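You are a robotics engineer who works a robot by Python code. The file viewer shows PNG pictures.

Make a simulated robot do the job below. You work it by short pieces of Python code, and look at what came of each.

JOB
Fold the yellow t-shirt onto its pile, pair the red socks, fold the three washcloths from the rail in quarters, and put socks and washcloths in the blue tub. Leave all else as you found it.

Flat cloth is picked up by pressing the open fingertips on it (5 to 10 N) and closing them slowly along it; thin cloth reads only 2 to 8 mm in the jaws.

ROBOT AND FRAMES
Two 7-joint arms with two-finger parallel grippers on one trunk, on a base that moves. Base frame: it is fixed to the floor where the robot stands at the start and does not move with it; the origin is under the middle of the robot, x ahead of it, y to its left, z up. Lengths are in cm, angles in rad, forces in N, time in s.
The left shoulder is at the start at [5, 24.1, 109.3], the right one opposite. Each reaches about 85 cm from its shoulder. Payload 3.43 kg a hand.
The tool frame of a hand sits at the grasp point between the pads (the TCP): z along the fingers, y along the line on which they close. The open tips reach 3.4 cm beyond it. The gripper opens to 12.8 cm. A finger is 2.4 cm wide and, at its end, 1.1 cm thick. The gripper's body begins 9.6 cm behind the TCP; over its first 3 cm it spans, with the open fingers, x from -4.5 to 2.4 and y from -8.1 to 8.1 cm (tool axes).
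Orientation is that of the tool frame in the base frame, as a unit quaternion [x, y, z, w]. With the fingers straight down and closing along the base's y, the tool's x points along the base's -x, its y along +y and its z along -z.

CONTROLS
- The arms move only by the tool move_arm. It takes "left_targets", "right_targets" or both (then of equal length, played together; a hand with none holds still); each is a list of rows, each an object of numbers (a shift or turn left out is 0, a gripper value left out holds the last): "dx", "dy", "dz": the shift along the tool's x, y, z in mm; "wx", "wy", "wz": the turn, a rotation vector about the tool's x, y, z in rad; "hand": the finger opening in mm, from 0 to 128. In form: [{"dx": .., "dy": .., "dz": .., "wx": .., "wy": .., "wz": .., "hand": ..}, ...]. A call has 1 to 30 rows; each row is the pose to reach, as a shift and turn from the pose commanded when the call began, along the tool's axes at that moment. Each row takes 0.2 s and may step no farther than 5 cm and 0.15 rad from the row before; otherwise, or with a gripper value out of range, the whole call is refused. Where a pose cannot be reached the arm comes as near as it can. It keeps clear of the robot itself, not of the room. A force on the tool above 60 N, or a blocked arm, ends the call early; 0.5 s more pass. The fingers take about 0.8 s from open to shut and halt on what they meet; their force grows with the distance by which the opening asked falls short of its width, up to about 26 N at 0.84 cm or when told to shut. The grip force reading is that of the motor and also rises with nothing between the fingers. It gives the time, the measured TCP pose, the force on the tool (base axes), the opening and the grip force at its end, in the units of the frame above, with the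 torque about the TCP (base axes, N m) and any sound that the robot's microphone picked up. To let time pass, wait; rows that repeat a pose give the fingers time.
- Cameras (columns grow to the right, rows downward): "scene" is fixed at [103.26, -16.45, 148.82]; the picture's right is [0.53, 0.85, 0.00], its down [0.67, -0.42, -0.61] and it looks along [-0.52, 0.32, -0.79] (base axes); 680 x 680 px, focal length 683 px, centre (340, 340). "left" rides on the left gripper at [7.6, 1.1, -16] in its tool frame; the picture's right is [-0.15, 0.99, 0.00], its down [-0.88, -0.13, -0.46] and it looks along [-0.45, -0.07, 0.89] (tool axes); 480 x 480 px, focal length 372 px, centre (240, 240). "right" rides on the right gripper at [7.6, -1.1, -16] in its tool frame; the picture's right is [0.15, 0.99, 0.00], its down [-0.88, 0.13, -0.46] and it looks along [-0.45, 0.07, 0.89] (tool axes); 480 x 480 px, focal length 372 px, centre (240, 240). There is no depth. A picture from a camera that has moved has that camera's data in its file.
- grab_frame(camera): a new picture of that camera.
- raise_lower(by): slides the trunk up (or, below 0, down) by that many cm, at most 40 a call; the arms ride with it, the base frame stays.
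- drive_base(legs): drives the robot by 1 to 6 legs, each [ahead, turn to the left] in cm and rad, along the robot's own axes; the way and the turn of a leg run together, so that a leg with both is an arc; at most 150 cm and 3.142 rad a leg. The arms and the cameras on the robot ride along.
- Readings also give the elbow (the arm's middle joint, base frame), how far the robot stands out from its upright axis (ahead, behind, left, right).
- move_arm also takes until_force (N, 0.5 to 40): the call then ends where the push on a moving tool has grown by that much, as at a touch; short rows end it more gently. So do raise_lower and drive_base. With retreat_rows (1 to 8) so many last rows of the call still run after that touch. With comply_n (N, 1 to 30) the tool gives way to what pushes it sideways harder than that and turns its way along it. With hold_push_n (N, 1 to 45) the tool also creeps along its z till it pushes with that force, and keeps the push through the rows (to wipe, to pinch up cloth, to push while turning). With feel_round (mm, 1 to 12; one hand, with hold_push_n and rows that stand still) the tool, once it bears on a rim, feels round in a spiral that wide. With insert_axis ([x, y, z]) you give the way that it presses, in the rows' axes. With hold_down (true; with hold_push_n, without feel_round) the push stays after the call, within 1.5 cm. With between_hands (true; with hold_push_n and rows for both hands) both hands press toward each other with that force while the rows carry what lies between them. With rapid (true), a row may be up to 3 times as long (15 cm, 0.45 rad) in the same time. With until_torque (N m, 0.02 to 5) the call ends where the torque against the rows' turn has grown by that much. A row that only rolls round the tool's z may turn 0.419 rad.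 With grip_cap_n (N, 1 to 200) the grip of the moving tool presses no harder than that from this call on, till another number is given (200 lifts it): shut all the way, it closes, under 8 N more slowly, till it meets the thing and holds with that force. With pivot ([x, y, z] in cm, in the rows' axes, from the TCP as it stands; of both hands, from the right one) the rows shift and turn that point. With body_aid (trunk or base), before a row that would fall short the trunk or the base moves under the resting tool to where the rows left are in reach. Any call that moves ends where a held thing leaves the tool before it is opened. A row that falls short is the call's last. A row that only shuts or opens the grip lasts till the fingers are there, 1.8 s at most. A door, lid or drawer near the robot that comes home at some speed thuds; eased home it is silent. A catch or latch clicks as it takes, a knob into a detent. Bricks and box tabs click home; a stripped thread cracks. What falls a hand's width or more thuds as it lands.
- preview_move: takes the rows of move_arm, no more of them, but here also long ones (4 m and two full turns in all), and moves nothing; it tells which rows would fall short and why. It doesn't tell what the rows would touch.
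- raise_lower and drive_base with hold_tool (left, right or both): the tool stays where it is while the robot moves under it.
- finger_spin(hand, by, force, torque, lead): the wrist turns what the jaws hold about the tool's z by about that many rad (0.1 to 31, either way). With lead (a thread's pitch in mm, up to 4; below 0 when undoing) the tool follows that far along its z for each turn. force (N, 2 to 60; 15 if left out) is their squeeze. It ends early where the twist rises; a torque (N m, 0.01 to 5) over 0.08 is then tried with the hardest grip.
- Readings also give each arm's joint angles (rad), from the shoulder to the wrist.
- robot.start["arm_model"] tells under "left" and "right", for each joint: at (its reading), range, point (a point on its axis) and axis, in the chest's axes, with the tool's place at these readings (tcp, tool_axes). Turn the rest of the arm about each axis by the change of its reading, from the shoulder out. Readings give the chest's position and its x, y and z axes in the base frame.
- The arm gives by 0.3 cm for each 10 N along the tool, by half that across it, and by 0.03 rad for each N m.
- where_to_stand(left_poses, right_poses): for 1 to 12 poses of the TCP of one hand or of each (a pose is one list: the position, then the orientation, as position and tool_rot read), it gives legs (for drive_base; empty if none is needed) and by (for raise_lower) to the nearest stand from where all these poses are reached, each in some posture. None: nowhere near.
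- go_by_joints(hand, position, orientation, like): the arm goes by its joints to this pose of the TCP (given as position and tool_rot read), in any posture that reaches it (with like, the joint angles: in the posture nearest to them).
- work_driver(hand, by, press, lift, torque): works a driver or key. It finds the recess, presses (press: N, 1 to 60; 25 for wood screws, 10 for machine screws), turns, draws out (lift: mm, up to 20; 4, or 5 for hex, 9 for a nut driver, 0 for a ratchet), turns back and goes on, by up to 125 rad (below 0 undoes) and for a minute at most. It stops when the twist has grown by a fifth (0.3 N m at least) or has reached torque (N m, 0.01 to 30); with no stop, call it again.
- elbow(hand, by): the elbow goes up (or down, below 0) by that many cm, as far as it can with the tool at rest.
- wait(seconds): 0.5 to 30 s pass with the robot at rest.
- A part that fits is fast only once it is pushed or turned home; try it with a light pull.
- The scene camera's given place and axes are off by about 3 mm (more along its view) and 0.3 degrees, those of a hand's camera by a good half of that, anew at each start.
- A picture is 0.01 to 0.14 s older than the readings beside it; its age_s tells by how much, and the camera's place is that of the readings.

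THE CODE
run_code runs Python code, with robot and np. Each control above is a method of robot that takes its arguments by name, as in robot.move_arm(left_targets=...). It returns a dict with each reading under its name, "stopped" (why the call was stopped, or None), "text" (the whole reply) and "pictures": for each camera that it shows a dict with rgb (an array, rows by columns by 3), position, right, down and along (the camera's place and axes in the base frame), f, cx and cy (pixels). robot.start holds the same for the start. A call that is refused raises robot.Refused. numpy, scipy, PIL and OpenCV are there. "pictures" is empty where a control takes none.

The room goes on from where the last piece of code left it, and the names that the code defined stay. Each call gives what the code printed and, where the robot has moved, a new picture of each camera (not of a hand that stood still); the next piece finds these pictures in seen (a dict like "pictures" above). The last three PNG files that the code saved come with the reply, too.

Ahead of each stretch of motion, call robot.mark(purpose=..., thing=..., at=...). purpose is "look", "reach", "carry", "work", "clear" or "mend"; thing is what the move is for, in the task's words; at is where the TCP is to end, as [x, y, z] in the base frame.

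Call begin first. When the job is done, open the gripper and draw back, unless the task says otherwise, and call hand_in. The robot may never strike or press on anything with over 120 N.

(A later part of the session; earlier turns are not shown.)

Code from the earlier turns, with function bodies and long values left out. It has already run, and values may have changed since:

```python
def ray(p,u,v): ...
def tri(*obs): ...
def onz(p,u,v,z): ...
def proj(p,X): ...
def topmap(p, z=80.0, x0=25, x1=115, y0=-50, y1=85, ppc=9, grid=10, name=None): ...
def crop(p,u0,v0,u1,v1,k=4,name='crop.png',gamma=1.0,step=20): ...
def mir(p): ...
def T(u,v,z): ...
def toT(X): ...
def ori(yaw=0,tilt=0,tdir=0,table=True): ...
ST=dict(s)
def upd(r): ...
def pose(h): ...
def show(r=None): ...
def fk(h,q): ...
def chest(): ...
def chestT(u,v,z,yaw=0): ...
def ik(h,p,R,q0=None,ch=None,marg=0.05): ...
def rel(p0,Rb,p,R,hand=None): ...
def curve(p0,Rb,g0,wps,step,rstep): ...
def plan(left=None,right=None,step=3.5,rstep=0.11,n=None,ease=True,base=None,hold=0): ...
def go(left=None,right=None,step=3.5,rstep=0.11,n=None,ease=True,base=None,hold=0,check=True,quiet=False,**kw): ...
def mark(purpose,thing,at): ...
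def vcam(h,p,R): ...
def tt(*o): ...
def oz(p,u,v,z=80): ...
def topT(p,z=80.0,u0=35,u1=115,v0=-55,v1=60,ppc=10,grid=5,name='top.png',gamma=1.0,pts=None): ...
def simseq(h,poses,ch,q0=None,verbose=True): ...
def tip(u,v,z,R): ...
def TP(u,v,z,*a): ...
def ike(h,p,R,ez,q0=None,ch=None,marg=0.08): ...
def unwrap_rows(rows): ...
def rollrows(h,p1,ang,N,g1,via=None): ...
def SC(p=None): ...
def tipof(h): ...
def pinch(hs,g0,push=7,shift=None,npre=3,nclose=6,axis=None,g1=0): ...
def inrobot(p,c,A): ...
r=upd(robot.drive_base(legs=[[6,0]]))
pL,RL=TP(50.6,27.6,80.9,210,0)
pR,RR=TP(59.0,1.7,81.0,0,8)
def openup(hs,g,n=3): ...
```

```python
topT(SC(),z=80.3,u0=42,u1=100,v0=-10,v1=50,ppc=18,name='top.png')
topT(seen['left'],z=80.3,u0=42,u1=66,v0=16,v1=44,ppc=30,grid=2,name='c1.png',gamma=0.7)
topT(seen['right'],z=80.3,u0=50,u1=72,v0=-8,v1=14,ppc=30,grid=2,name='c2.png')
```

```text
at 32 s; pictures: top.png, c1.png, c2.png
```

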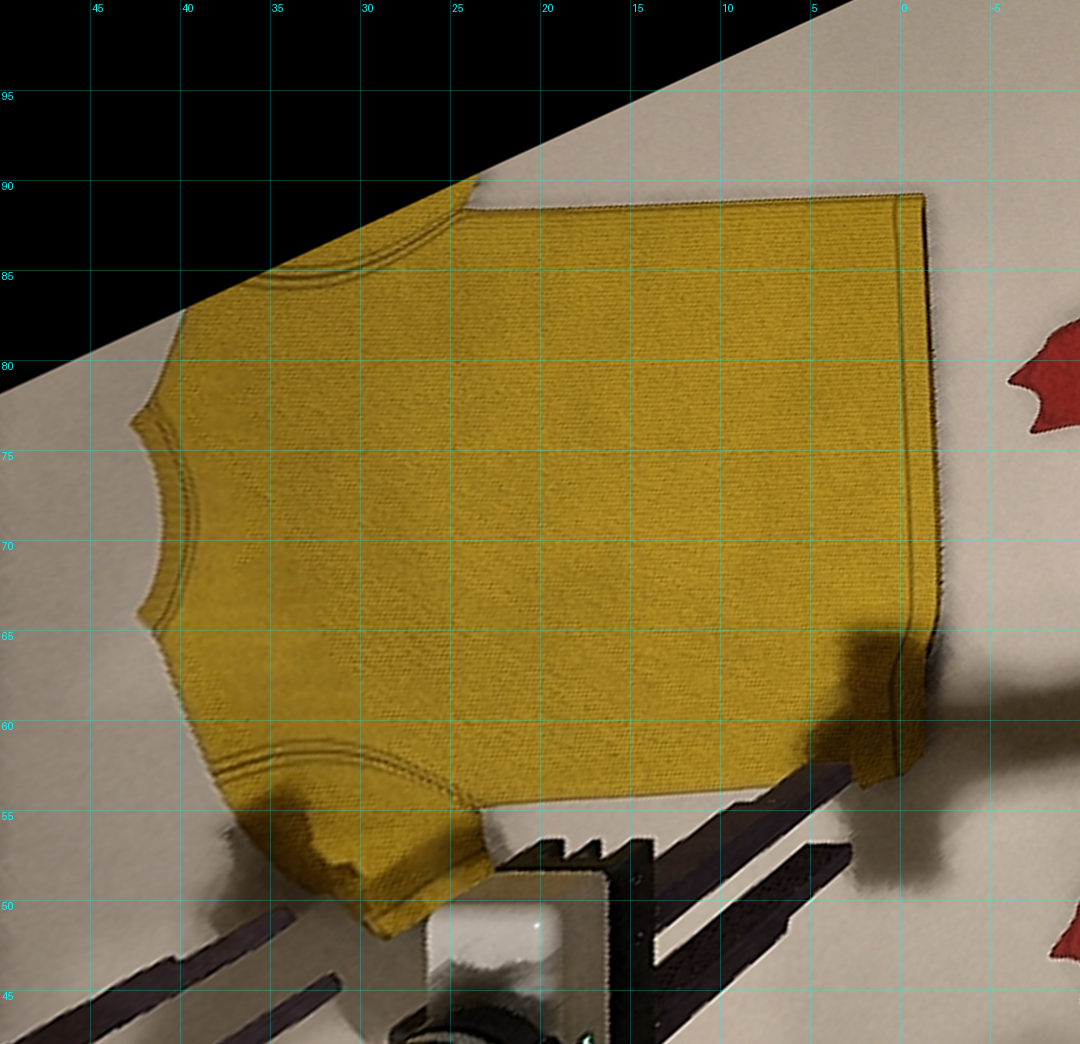

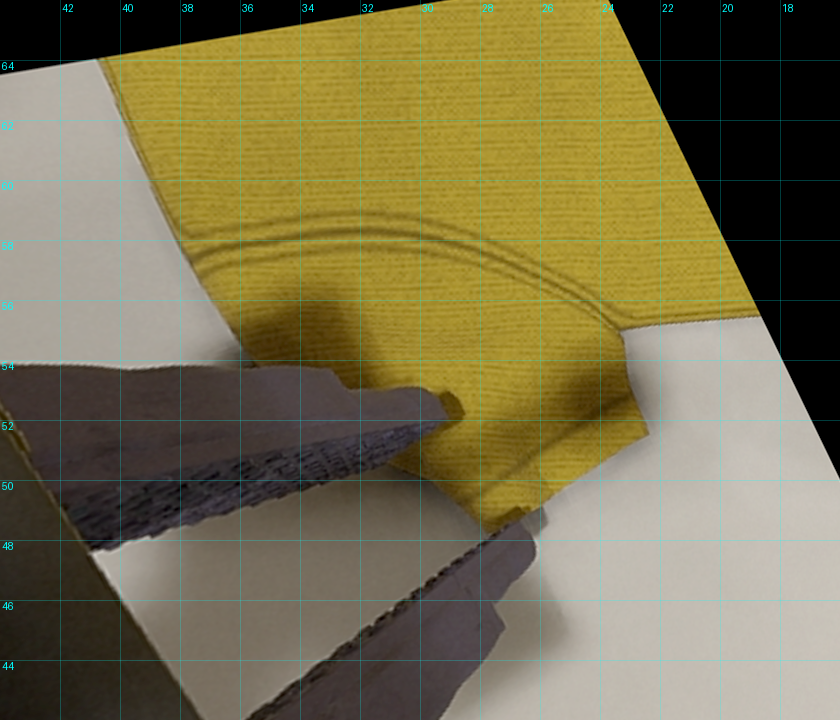

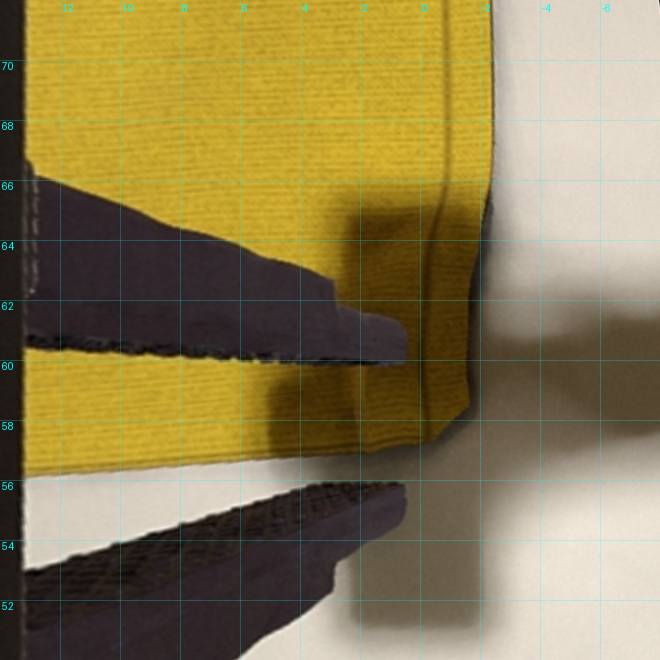

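```python
crop(seen['scene'],420,150,540,240,8,'c1.png',0.5)
crop(seen['left'],150,60,330,260,5,'c2.png',0.6)
crop(seen['scene'],340,280,440,380,8,'c3.png',0.5)
```

```text
at 32 s; pictures: c1.png, c2.png, c3.png
```

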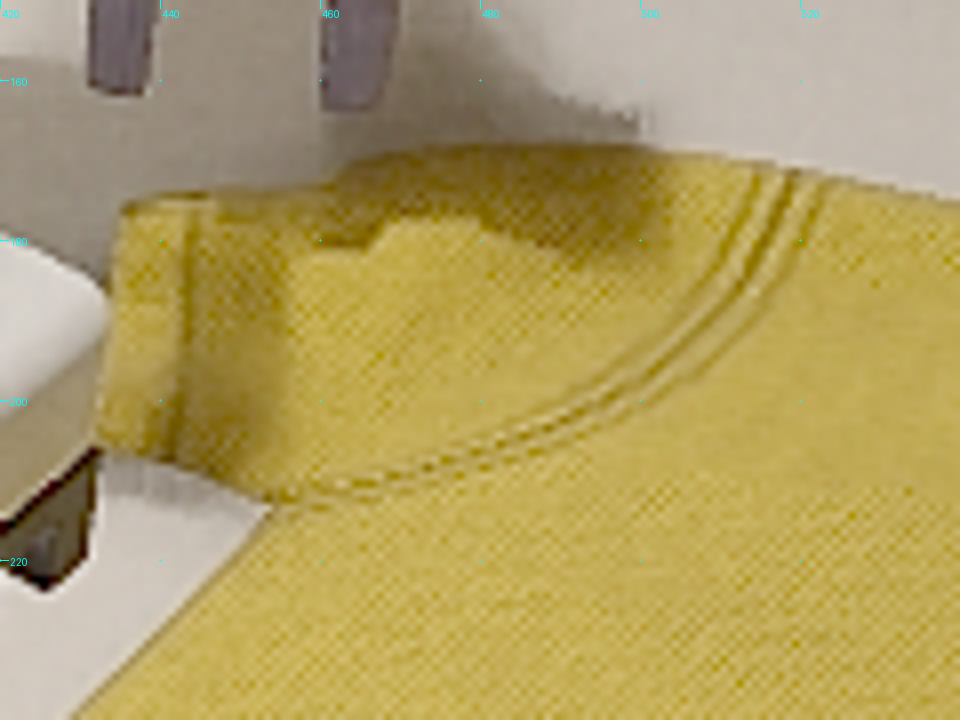

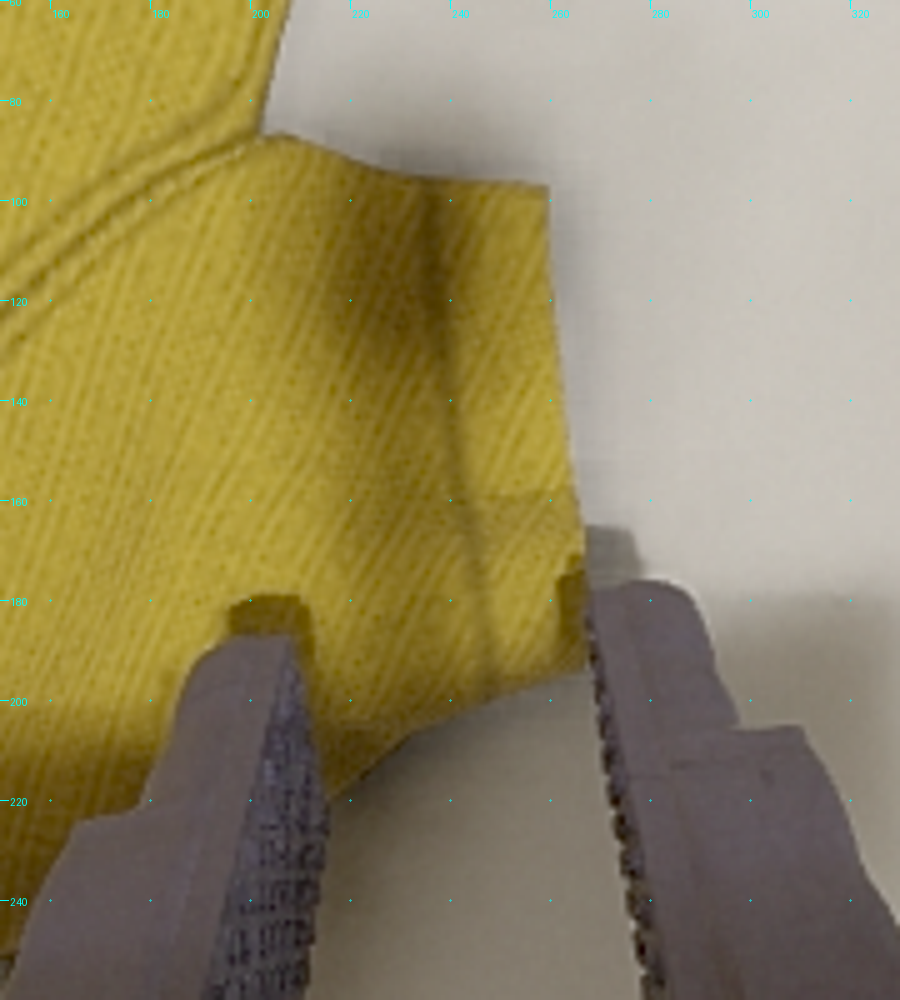

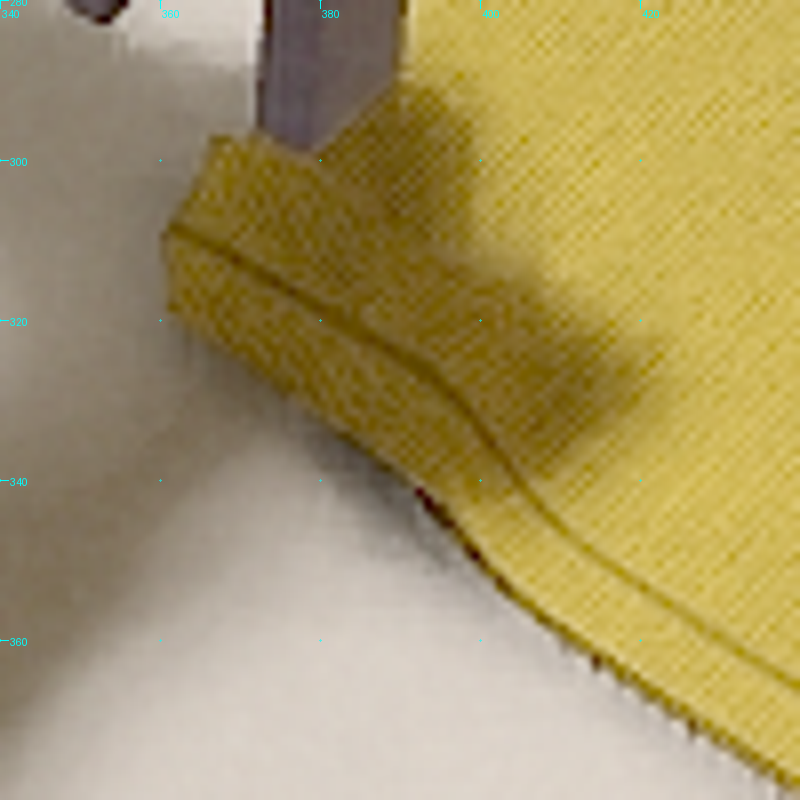

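```python
pL,RL=TP(50.9,26.9,80.8,122,0);pR,RR=TP(58.5,0.2,80.8,90,0)
mark('reach','yellow t-shirt',pL)
go(left=[(pL,RL,24)],right=[(pR,RR,24)],n=4,quiet=True)
r=pinch(['left','right'],24,shift={'right':(1.0,0,0),'left':(0.85,0.53,0)},nclose=4)
topT(SC(robot.grab_frame(camera='scene')['pictures']['scene']),z=80.3,u0=42,u1=100,v0=-10,v1=50,ppc=15,name='top.png')
```

```text
left T [51.62 27.27 83.83] z-axis [-0.  0. -1.] y-axis [-0.85 -0.53 -0.  ] F [-2.  -0.4  6.1] grip 0.7 4.0 elbowT [ 27.  45. 110.] q [1.471, 1.761, -1.56, 2.454, -1.627, 1.508, -0.319]
right T [59.35  0.2  83.7 ] z-axis [ 0.    0.01 -1.  ] y-axis [-1. -0. -0.] F [-2.3  1.3  5.1] grip 0.32 26.3 elbowT [ 62. -30. 110.] q [1.59, -0.079, -1.646, 1.655, 1.58, -1.487, 0.162]
t 35.9 base [28.17, -2.3, 0.284] chest [28.18, -2.3, 109.17] [ 26.4 -10.2 109.2]
{'left': array([51.61, 27.29, 80.43]), 'right': array([59.36,  0.22, 80.3 ])}
at 36 s; pictures: scene, right, left, top.png
```

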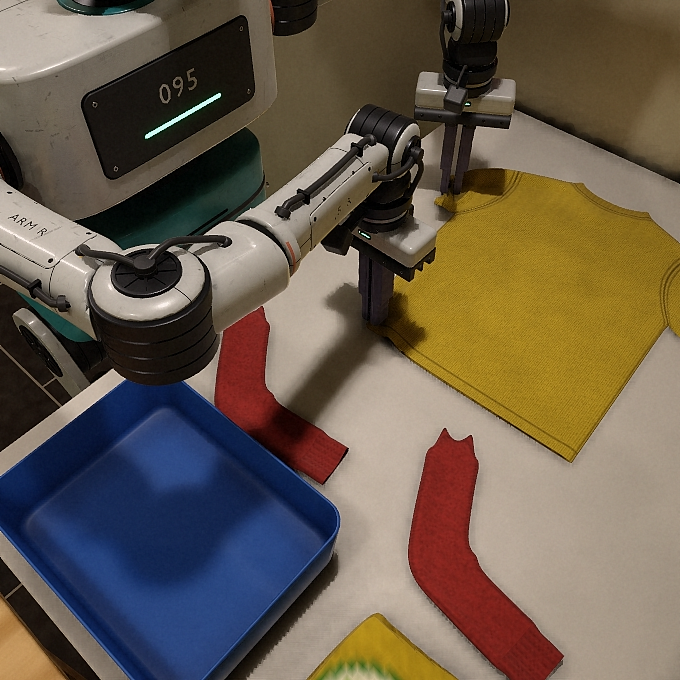

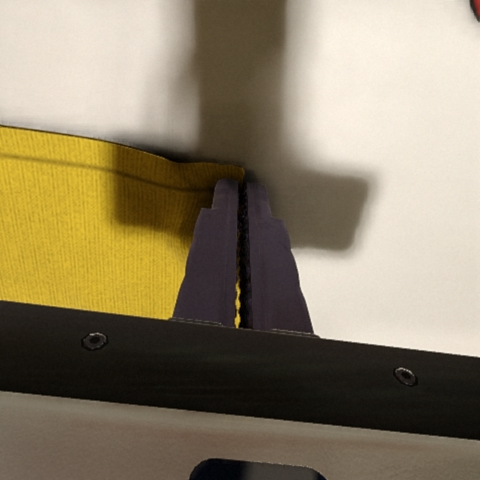

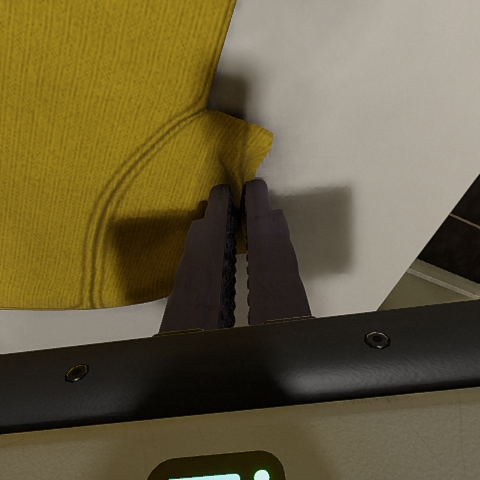

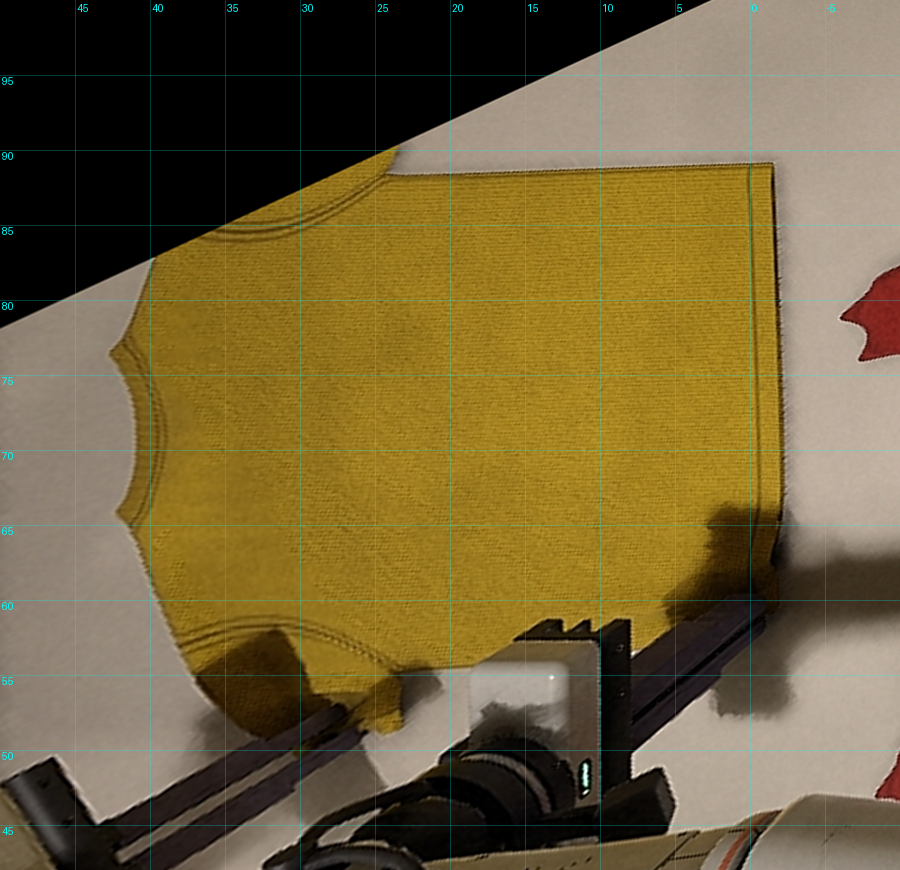

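```python
r=upd(robot.wait(seconds=0.5));show(r)
crop(robot.grab_frame(camera='left')['pictures']['left'],170,90,310,280,6,'c2.png',0.5)
```

```text
left T [51.63 27.27 83.83] z-axis [-0.    0.01 -1.  ] y-axis [-0.85 -0.53  0.  ] F [-2.3 -0.3  5.8] grip 0.7 4.5 elbowT [ 27.  45. 110.] q [1.471, 1.761, -1.56, 2.454, -1.628, 1.508, -0.319]
right T [59.37  0.2  83.7 ] z-axis [ 0.    0.01 -1.  ] y-axis [-1.  0. -0.] F [-2.4  1.2  5.2] grip 0.32 25.7 elbowT [ 62. -30. 110.] q [1.588, -0.079, -1.646, 1.655, 1.58, -1.487, 0.162]
t 36.6 base [28.17, -2.3, 0.284] chest [28.18, -2.3, 109.17] [ 26.4 -10.2 109.2]
at 37 s; pictures: scene, c2.png
```

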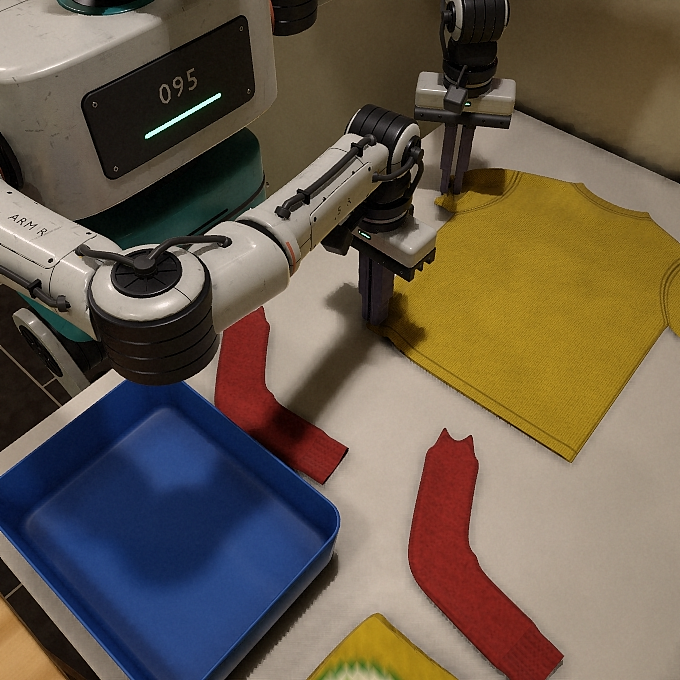

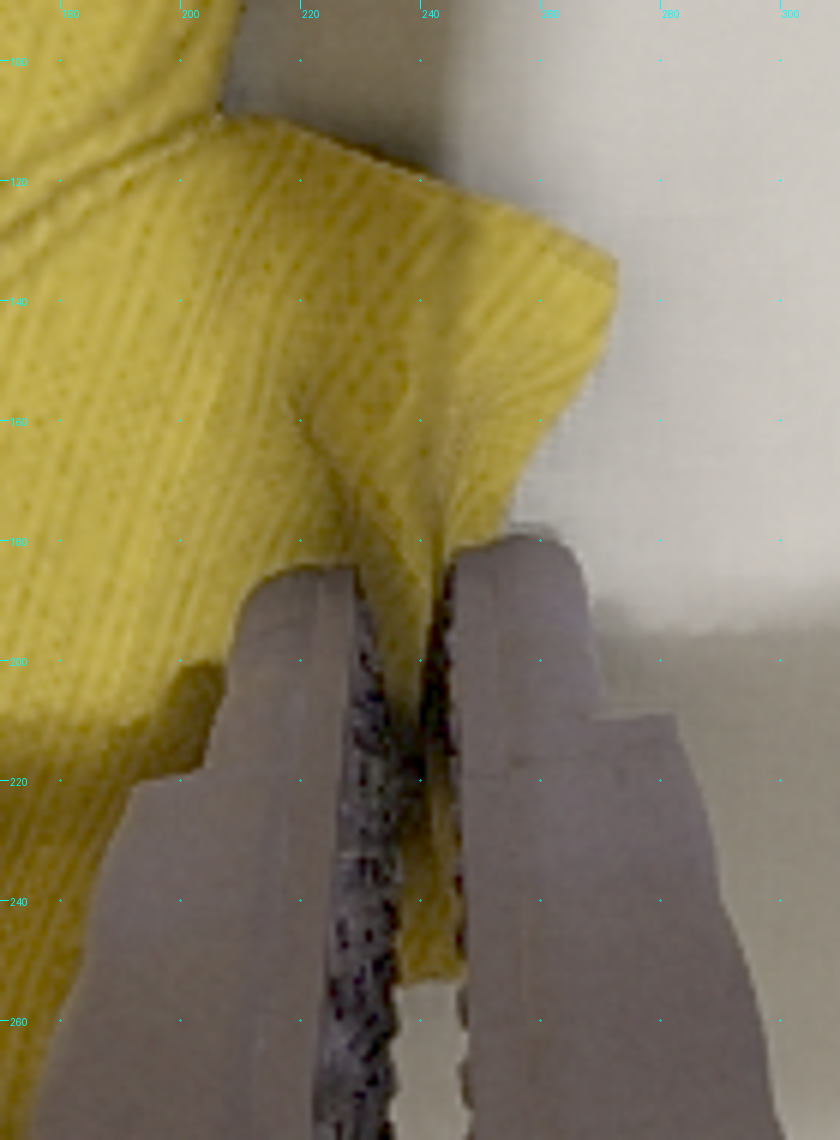

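```python
Lw=[TP(53,27.3,85.5,116,0)+(0,),TP(58,27.4,89.8,102,0)+(0,),TP(64,27.5,90.8,88,5,170)+(0,),TP(70,27.5,88,72,10,160)+(0,),TP(73.3,27.5,83.2,60,15,150)+(0,)]
Rw=[TP(60,0.2,83,90,0),TP(62,0.2,84.6,90,0),TP(64.5,0.2,85,90,5,180),TP(67,0.2,84.2,90,10,180),TP(68.4,0.2,82.7,90,15,180)]
a=plan(left=Lw,right=Rw,step=2.6)
for x in a['left_targets']: x['hand']=0.0
print(robot.preview_move(**a)['text'],len(a['left_targets']))
mark('work','yellow t-shirt',Lw[-1][0])
r=upd(robot.move_arm(**a));show(r)
def snap(name='top.png',z=80.6,u0=50,u1=100,v0=-10,v1=50,ppc=16,**k):
    p=robot.grab_frame(camera='scene')['pictures']['scene'];topT(SC(p),z=z,u0=u0,u1=u1,v0=v0,v1=v1,ppc=ppc,name=name,**k);return p
p=snap();crop(p,380,130,680,480,3,'c1.png',0.7)
```

```text
every row is in reach 14
left T [74.16 27.18 86.27] z-axis [-0.22  0.13 -0.97] y-axis [-0.84  0.48  0.26] F [-0.5  0.4 -0.9] grip 0.35 25.9 elbowT [ 52.  37. 108.] q [1.51, 0.897, -1.487, 1.408, -1.618, 1.861, -1.587]
right T [69.37  0.15 85.73] z-axis [-0.25 -0.   -0.97] y-axis [-0.97  0.    0.25] F [-1.7  2.4  2.9] grip 0.32 25.8 elbowT [ 62. -26. 108.] q [1.536, -0.187, -1.543, 0.972, 1.758, -1.684, -0.396]
t 39.9 base [28.17, -2.3, 0.284] chest [28.22, -2.24, 109.36] [ 26.4 -10.1 109.4]
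at 40 s; pictures: scene, right, left, top.png, c1.png
```

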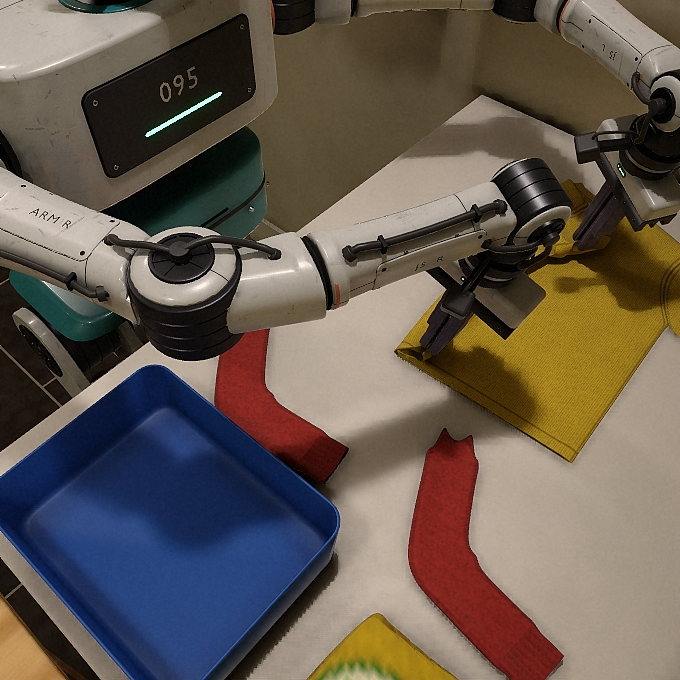

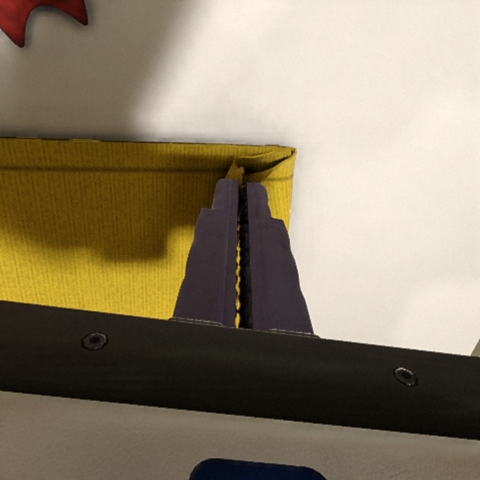

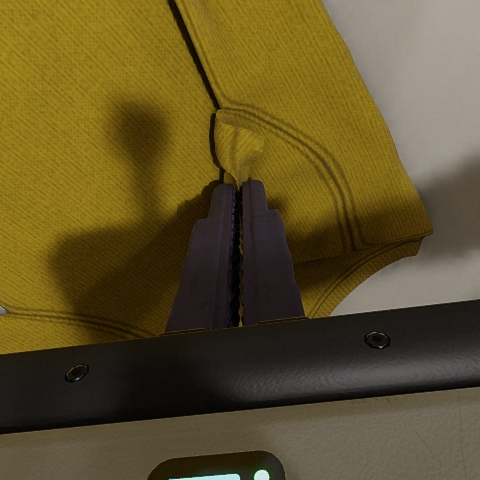

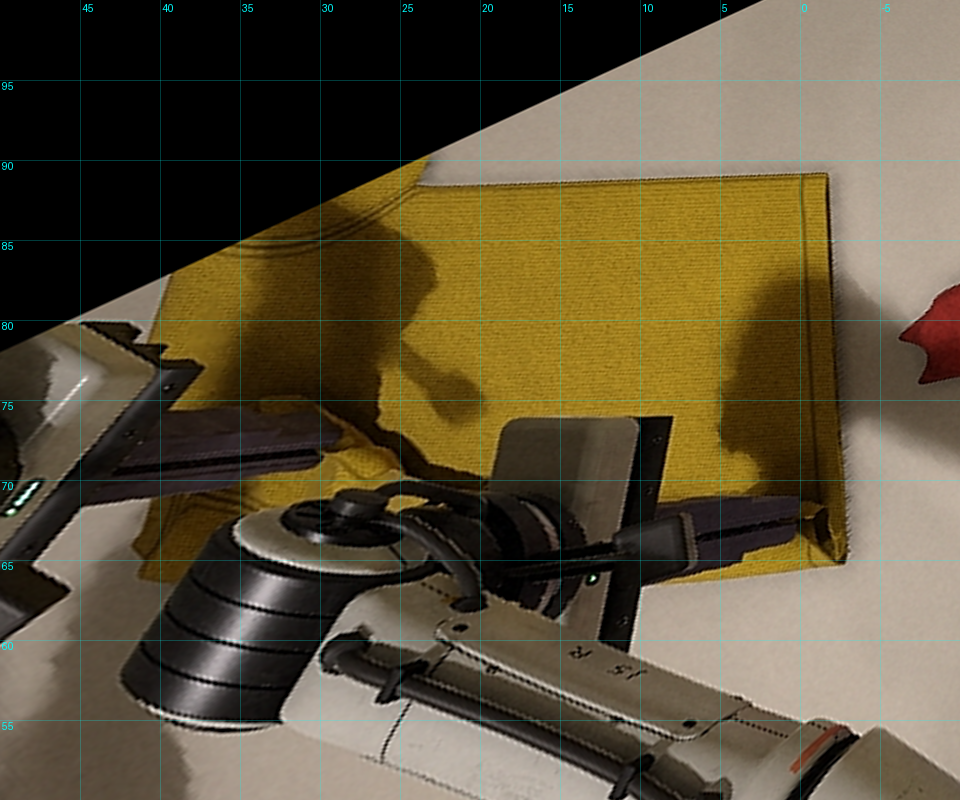

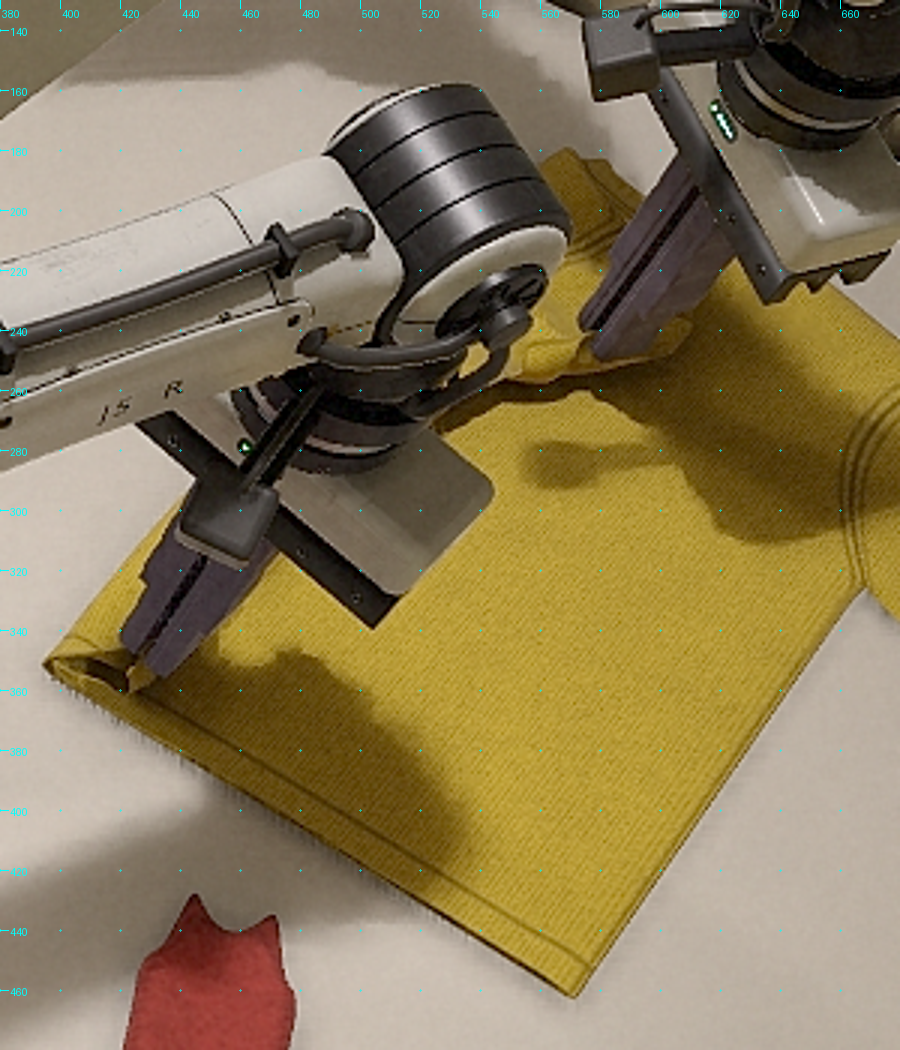

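```python
topT(seen['left'],z=80.8,u0=56,u1=88,v0=10,v1=46,ppc=24,grid=2,name='c1.png',gamma=0.7)
topT(seen['right'],z=80.8,u0=58,u1=80,v0=-8,v1=14,ppc=30,grid=2,name='c2.png')
```

```text
at 40 s; pictures: c1.png, c2.png
```

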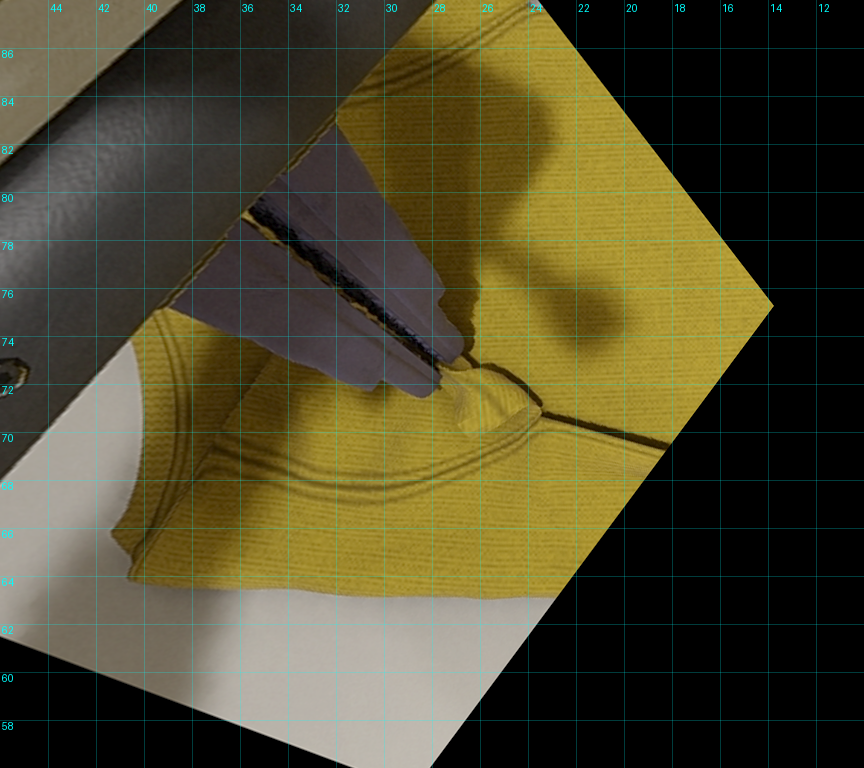

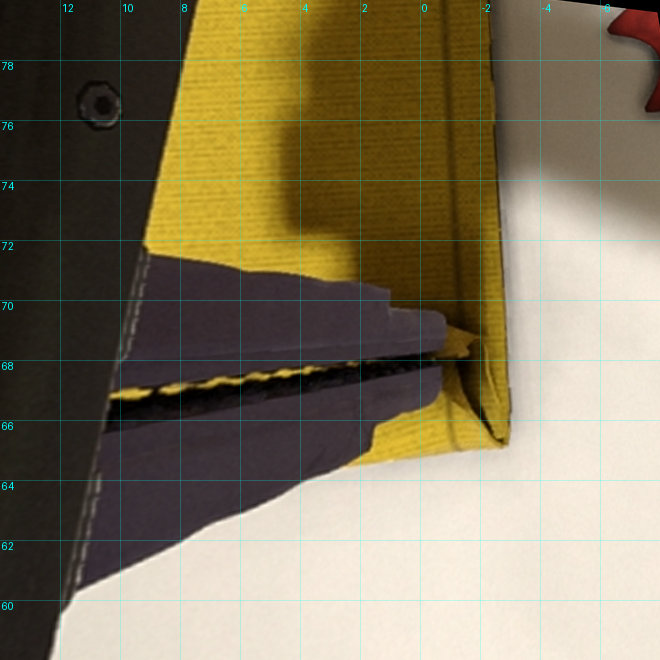

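```python
Lw=[TP(73.8,27.2,82.6,60,10,150)+(22,),TP(76,26,82.0,60,2,150)+(30,),TP(80,24.5,82.4,60,5,60)+(30,),TP(87,26,86,60,15,60)+(26,),TP(93.3,28.8,85,60.6,22,60.6)+(24,)]
Rw=[TP(68.8,0.2,82.3,90,10,180)+(22,),TP(71,0.2,81.8,90,2,180)+(30,),TP(75,0.2,82.0,87,5,80)+(30,),TP(81,0.5,85,81,17,80)+(26,),TP(87.2,1.2,84.5,75,27,75)+(24,)]
mark('clear','yellow t-shirt',Lw[2][0])
a=plan(left=Lw,right=Rw,step=2.2,rstep=0.1);print(len(a['left_targets']),robot.preview_move(**a)['text'])
mark('reach','yellow t-shirt',Lw[-1][0])
go(left=Lw,right=Rw,step=2.2,rstep=0.1)
p=snap()
topT(robot.grab_frame(camera='left')['pictures']['left'],z=80.3,u0=78,u1=106,v0=14,v1=44,ppc=26,grid=2,name='c1.png',gamma=0.7)
topT(robot.grab_frame(camera='right')['pictures']['right'],z=80.3,u0=74,u1=98,v0=-10,v1=14,ppc=30,grid=2,name='c2.png')
```

```text
13 every row is in reach
left T [92.64 27.76 88.09] z-axis [ 0.18  0.32 -0.93] y-axis [-0.87  0.49 -0.  ] F [-1.6 -0.4 -2.3] grip 2.38 0.0 elbowT [ 59.  28. 109.] q [1.567, 0.524, -1.534, 0.85, -1.969, 1.522, -1.758]
right T [86.81 -0.26 87.47] z-axis [ 0.11  0.44 -0.89] y-axis [-0.97  0.26  0.01] F [0.5 0.3 2.4] grip 2.42 0.1 elbowT [ 62. -31. 107.] q [1.496, -0.035, -1.428, 0.794, 1.648, -1.215, -0.52]
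t 44.2 base [28.17, -2.3, 0.284] chest [28.22, -2.23, 109.33] [ 26.4 -10.1 109.3]
at 44 s; pictures: scene, right, left, top.png, c1.png, c2.png
```

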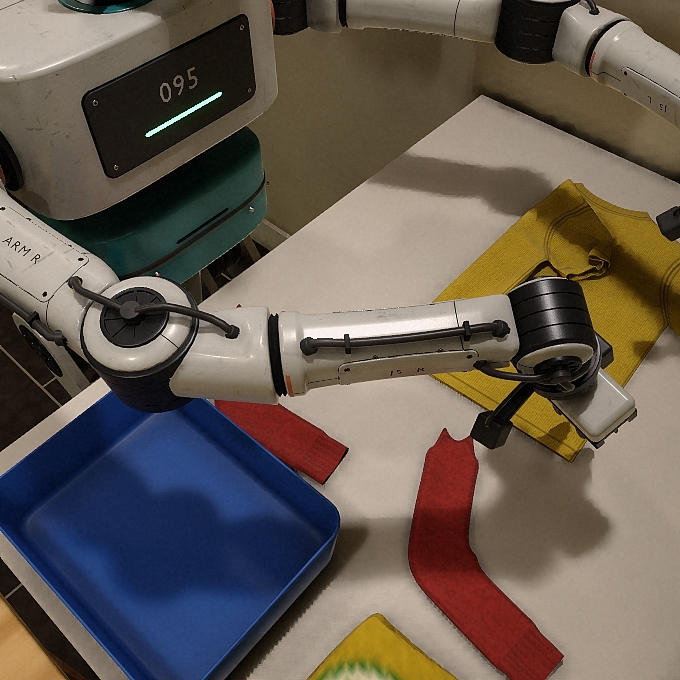

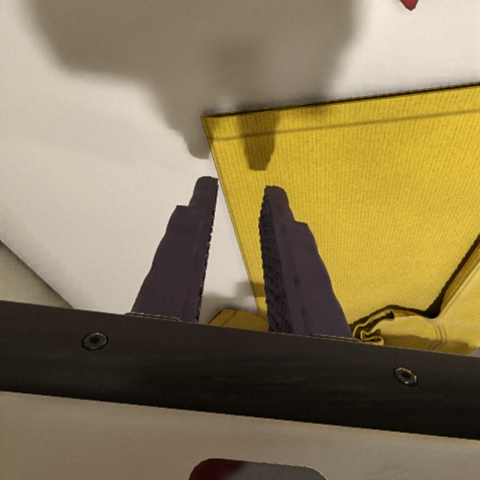

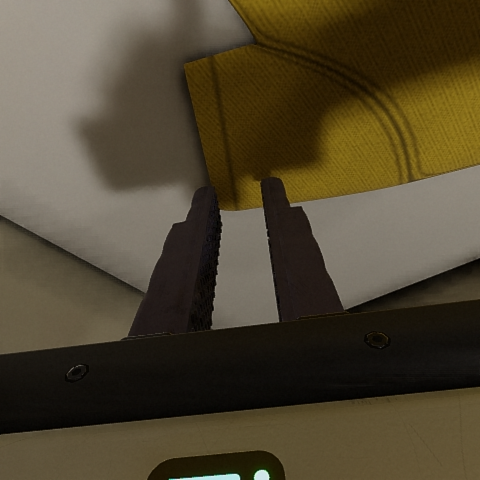

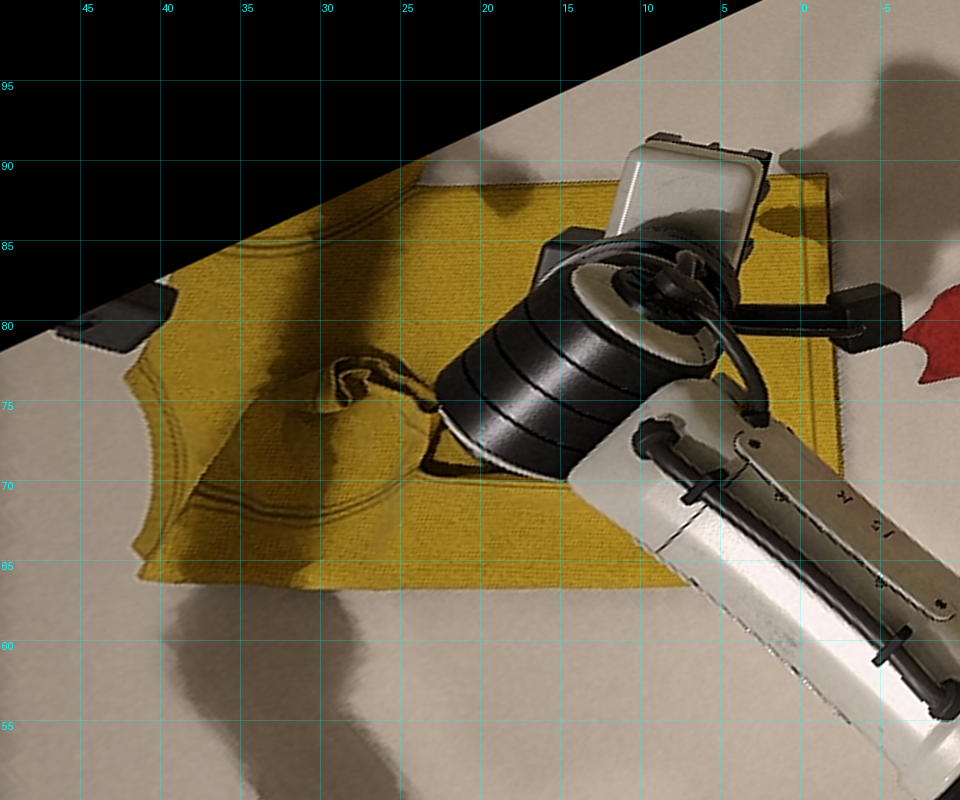

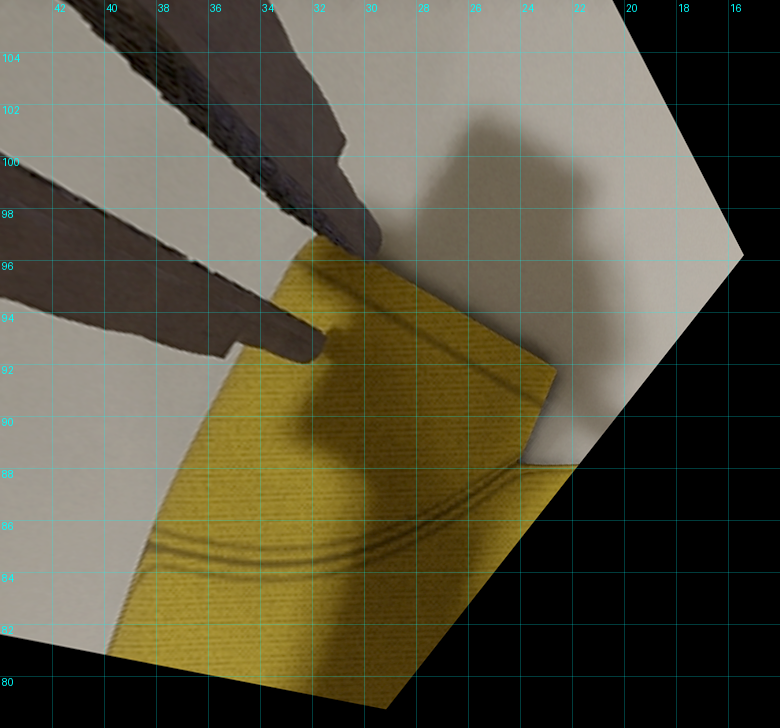

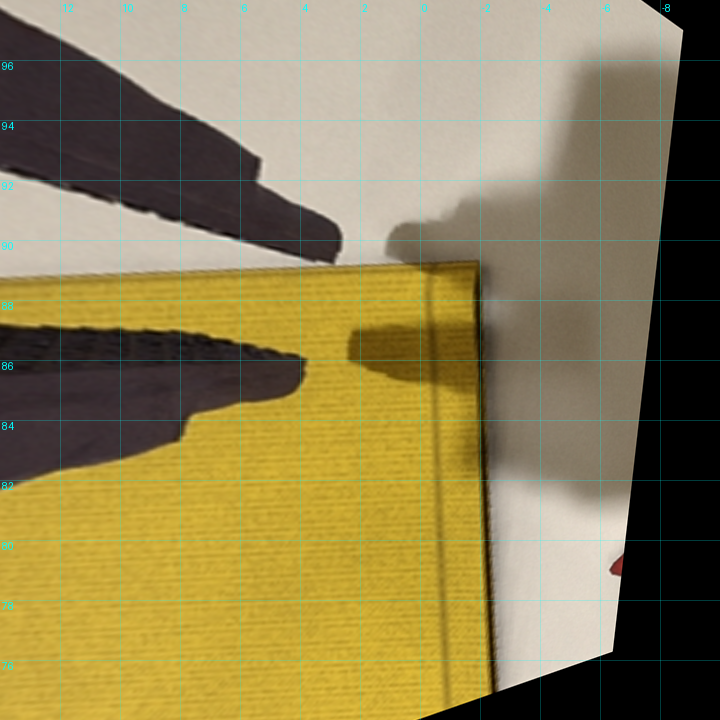

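```python
crop(seen['scene'],530,190,650,300,8,'c1.png',0.6,10)
crop(seen['right'],330,250,480,370,7,'c2.png',0.8,10)
```

```text
at 44 s; pictures: c1.png, c2.png
```

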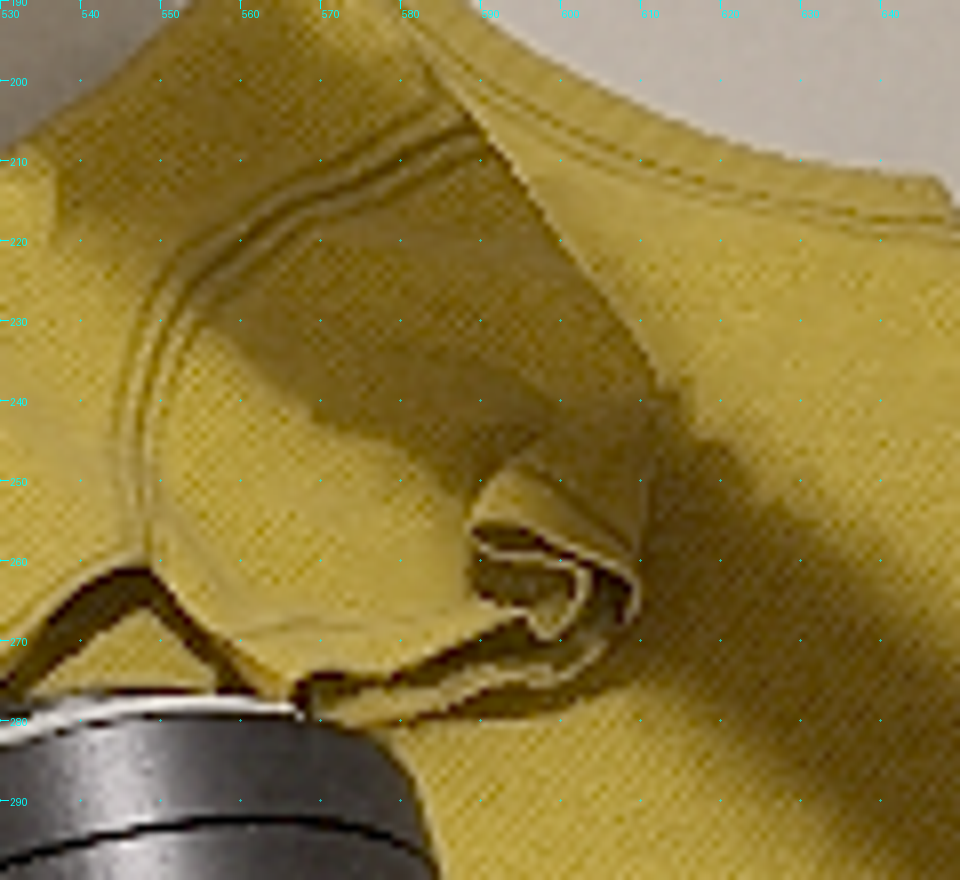

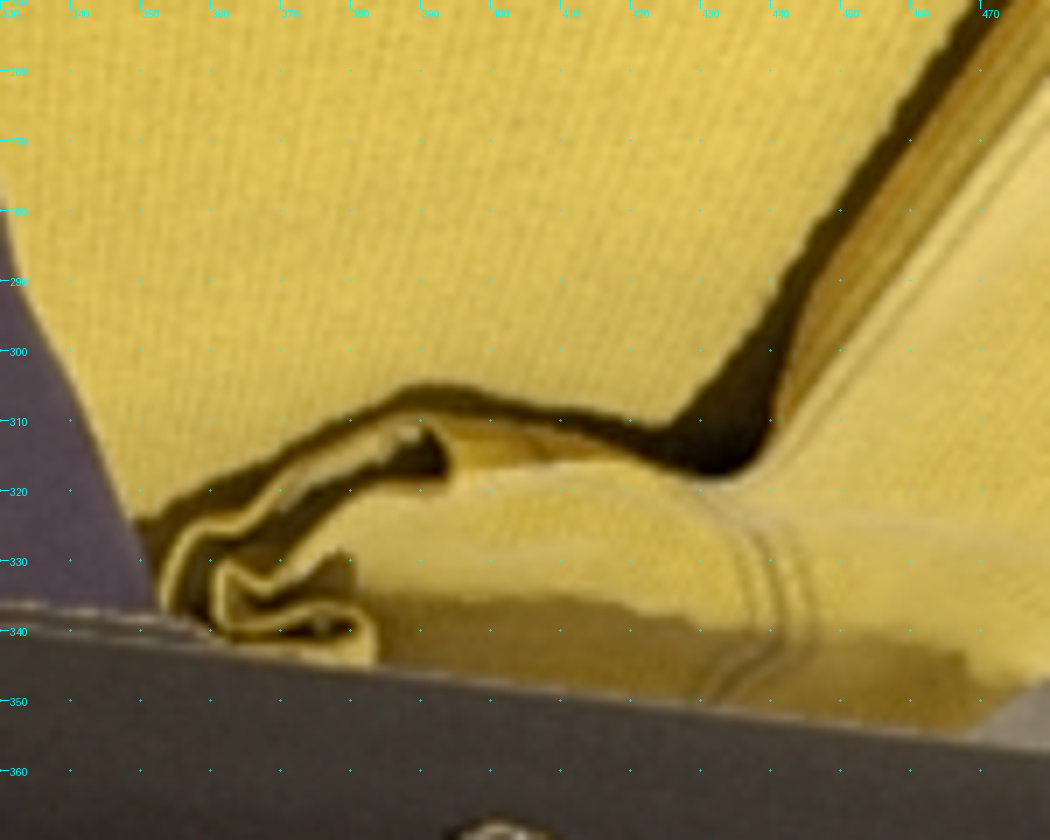

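```python
Sx=SC();Rx=seen['right']
print('tip',tt((Sx,589,257),(Rx,383,341)))
print('outer bend',tt((Sx,609,265),(Rx,353,335)))
print('cuff low',tt((Sx,567,277),(Rx,393,314)))
print('pit',tt((Sx,548,260),(Rx,437,318)))
print('inner',tt((Sx,597,268),(Rx,367,334)))
print(oz(Sx,613,240,81))
```

```text
tip (array([75.1, 26.6, 82.2]), array([0., 0.]))
outer bend (array([77.7, 28.7, 80.6]), array([0.17, 0.17]))
cuff low (array([74.5, 22.6, 80.8]), array([0.07, 0.07]))
pit (array([70.6, 23.3, 81.1]), array([0.35, 0.35]))
inner (array([76.8, 26. , 81.6]), array([0.02, 0.02]))
[75.6 33.1 81. ]
at 44 s; pictures: none, as the robot has not moved
```

```python
Lw=[TP(80,26.5,85.6,70,8,60)+(4,),TP(73.2,26.0,84,80,0)+(2,),TP(72.8,26.2,81.4,80,0)+(2,),TP(76,28,81.15,80,0)+(2,),TP(80,30.2,81.0,75,4,60)+(2,),TP(85,30.5,83.5,68,12,60)+(14,),TP(93.3,28.8,84,60.6,22,60.6)+(24,)]
mark('mend','yellow t-shirt',Lw[4][0])
go(left=Lw,step=2.2)
p=snap();crop(p,530,190,650,300,8,'c1.png',0.6,10)
```

```text
left T [92.7  27.63 87.22] z-axis [ 0.18  0.32 -0.93] y-axis [-0.87  0.49 -0.  ] F [-1.2 -0.6 -2.6] grip 2.42 0.1 elbowT [ 59.  28. 109.] q [1.548, 0.517, -1.527, 0.841, -1.981, 1.51, -1.749]
right T [86.83 -0.3  87.47] z-axis [ 0.11  0.43 -0.89] y-axis [-0.97  0.26  0.01] F [0.8 1.1 2.4] grip 2.42 0.1 elbowT [ 62. -31. 107.] q [1.494, -0.033, -1.429, 0.798, 1.646, -1.213, -0.517]
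t 48.9 base [28.17, -2.3, 0.284] chest [28.24, -2.24, 109.49] [ 26.5 -10.1 109.5]
at 49 s; pictures: scene, left, top.png, c1.png
```

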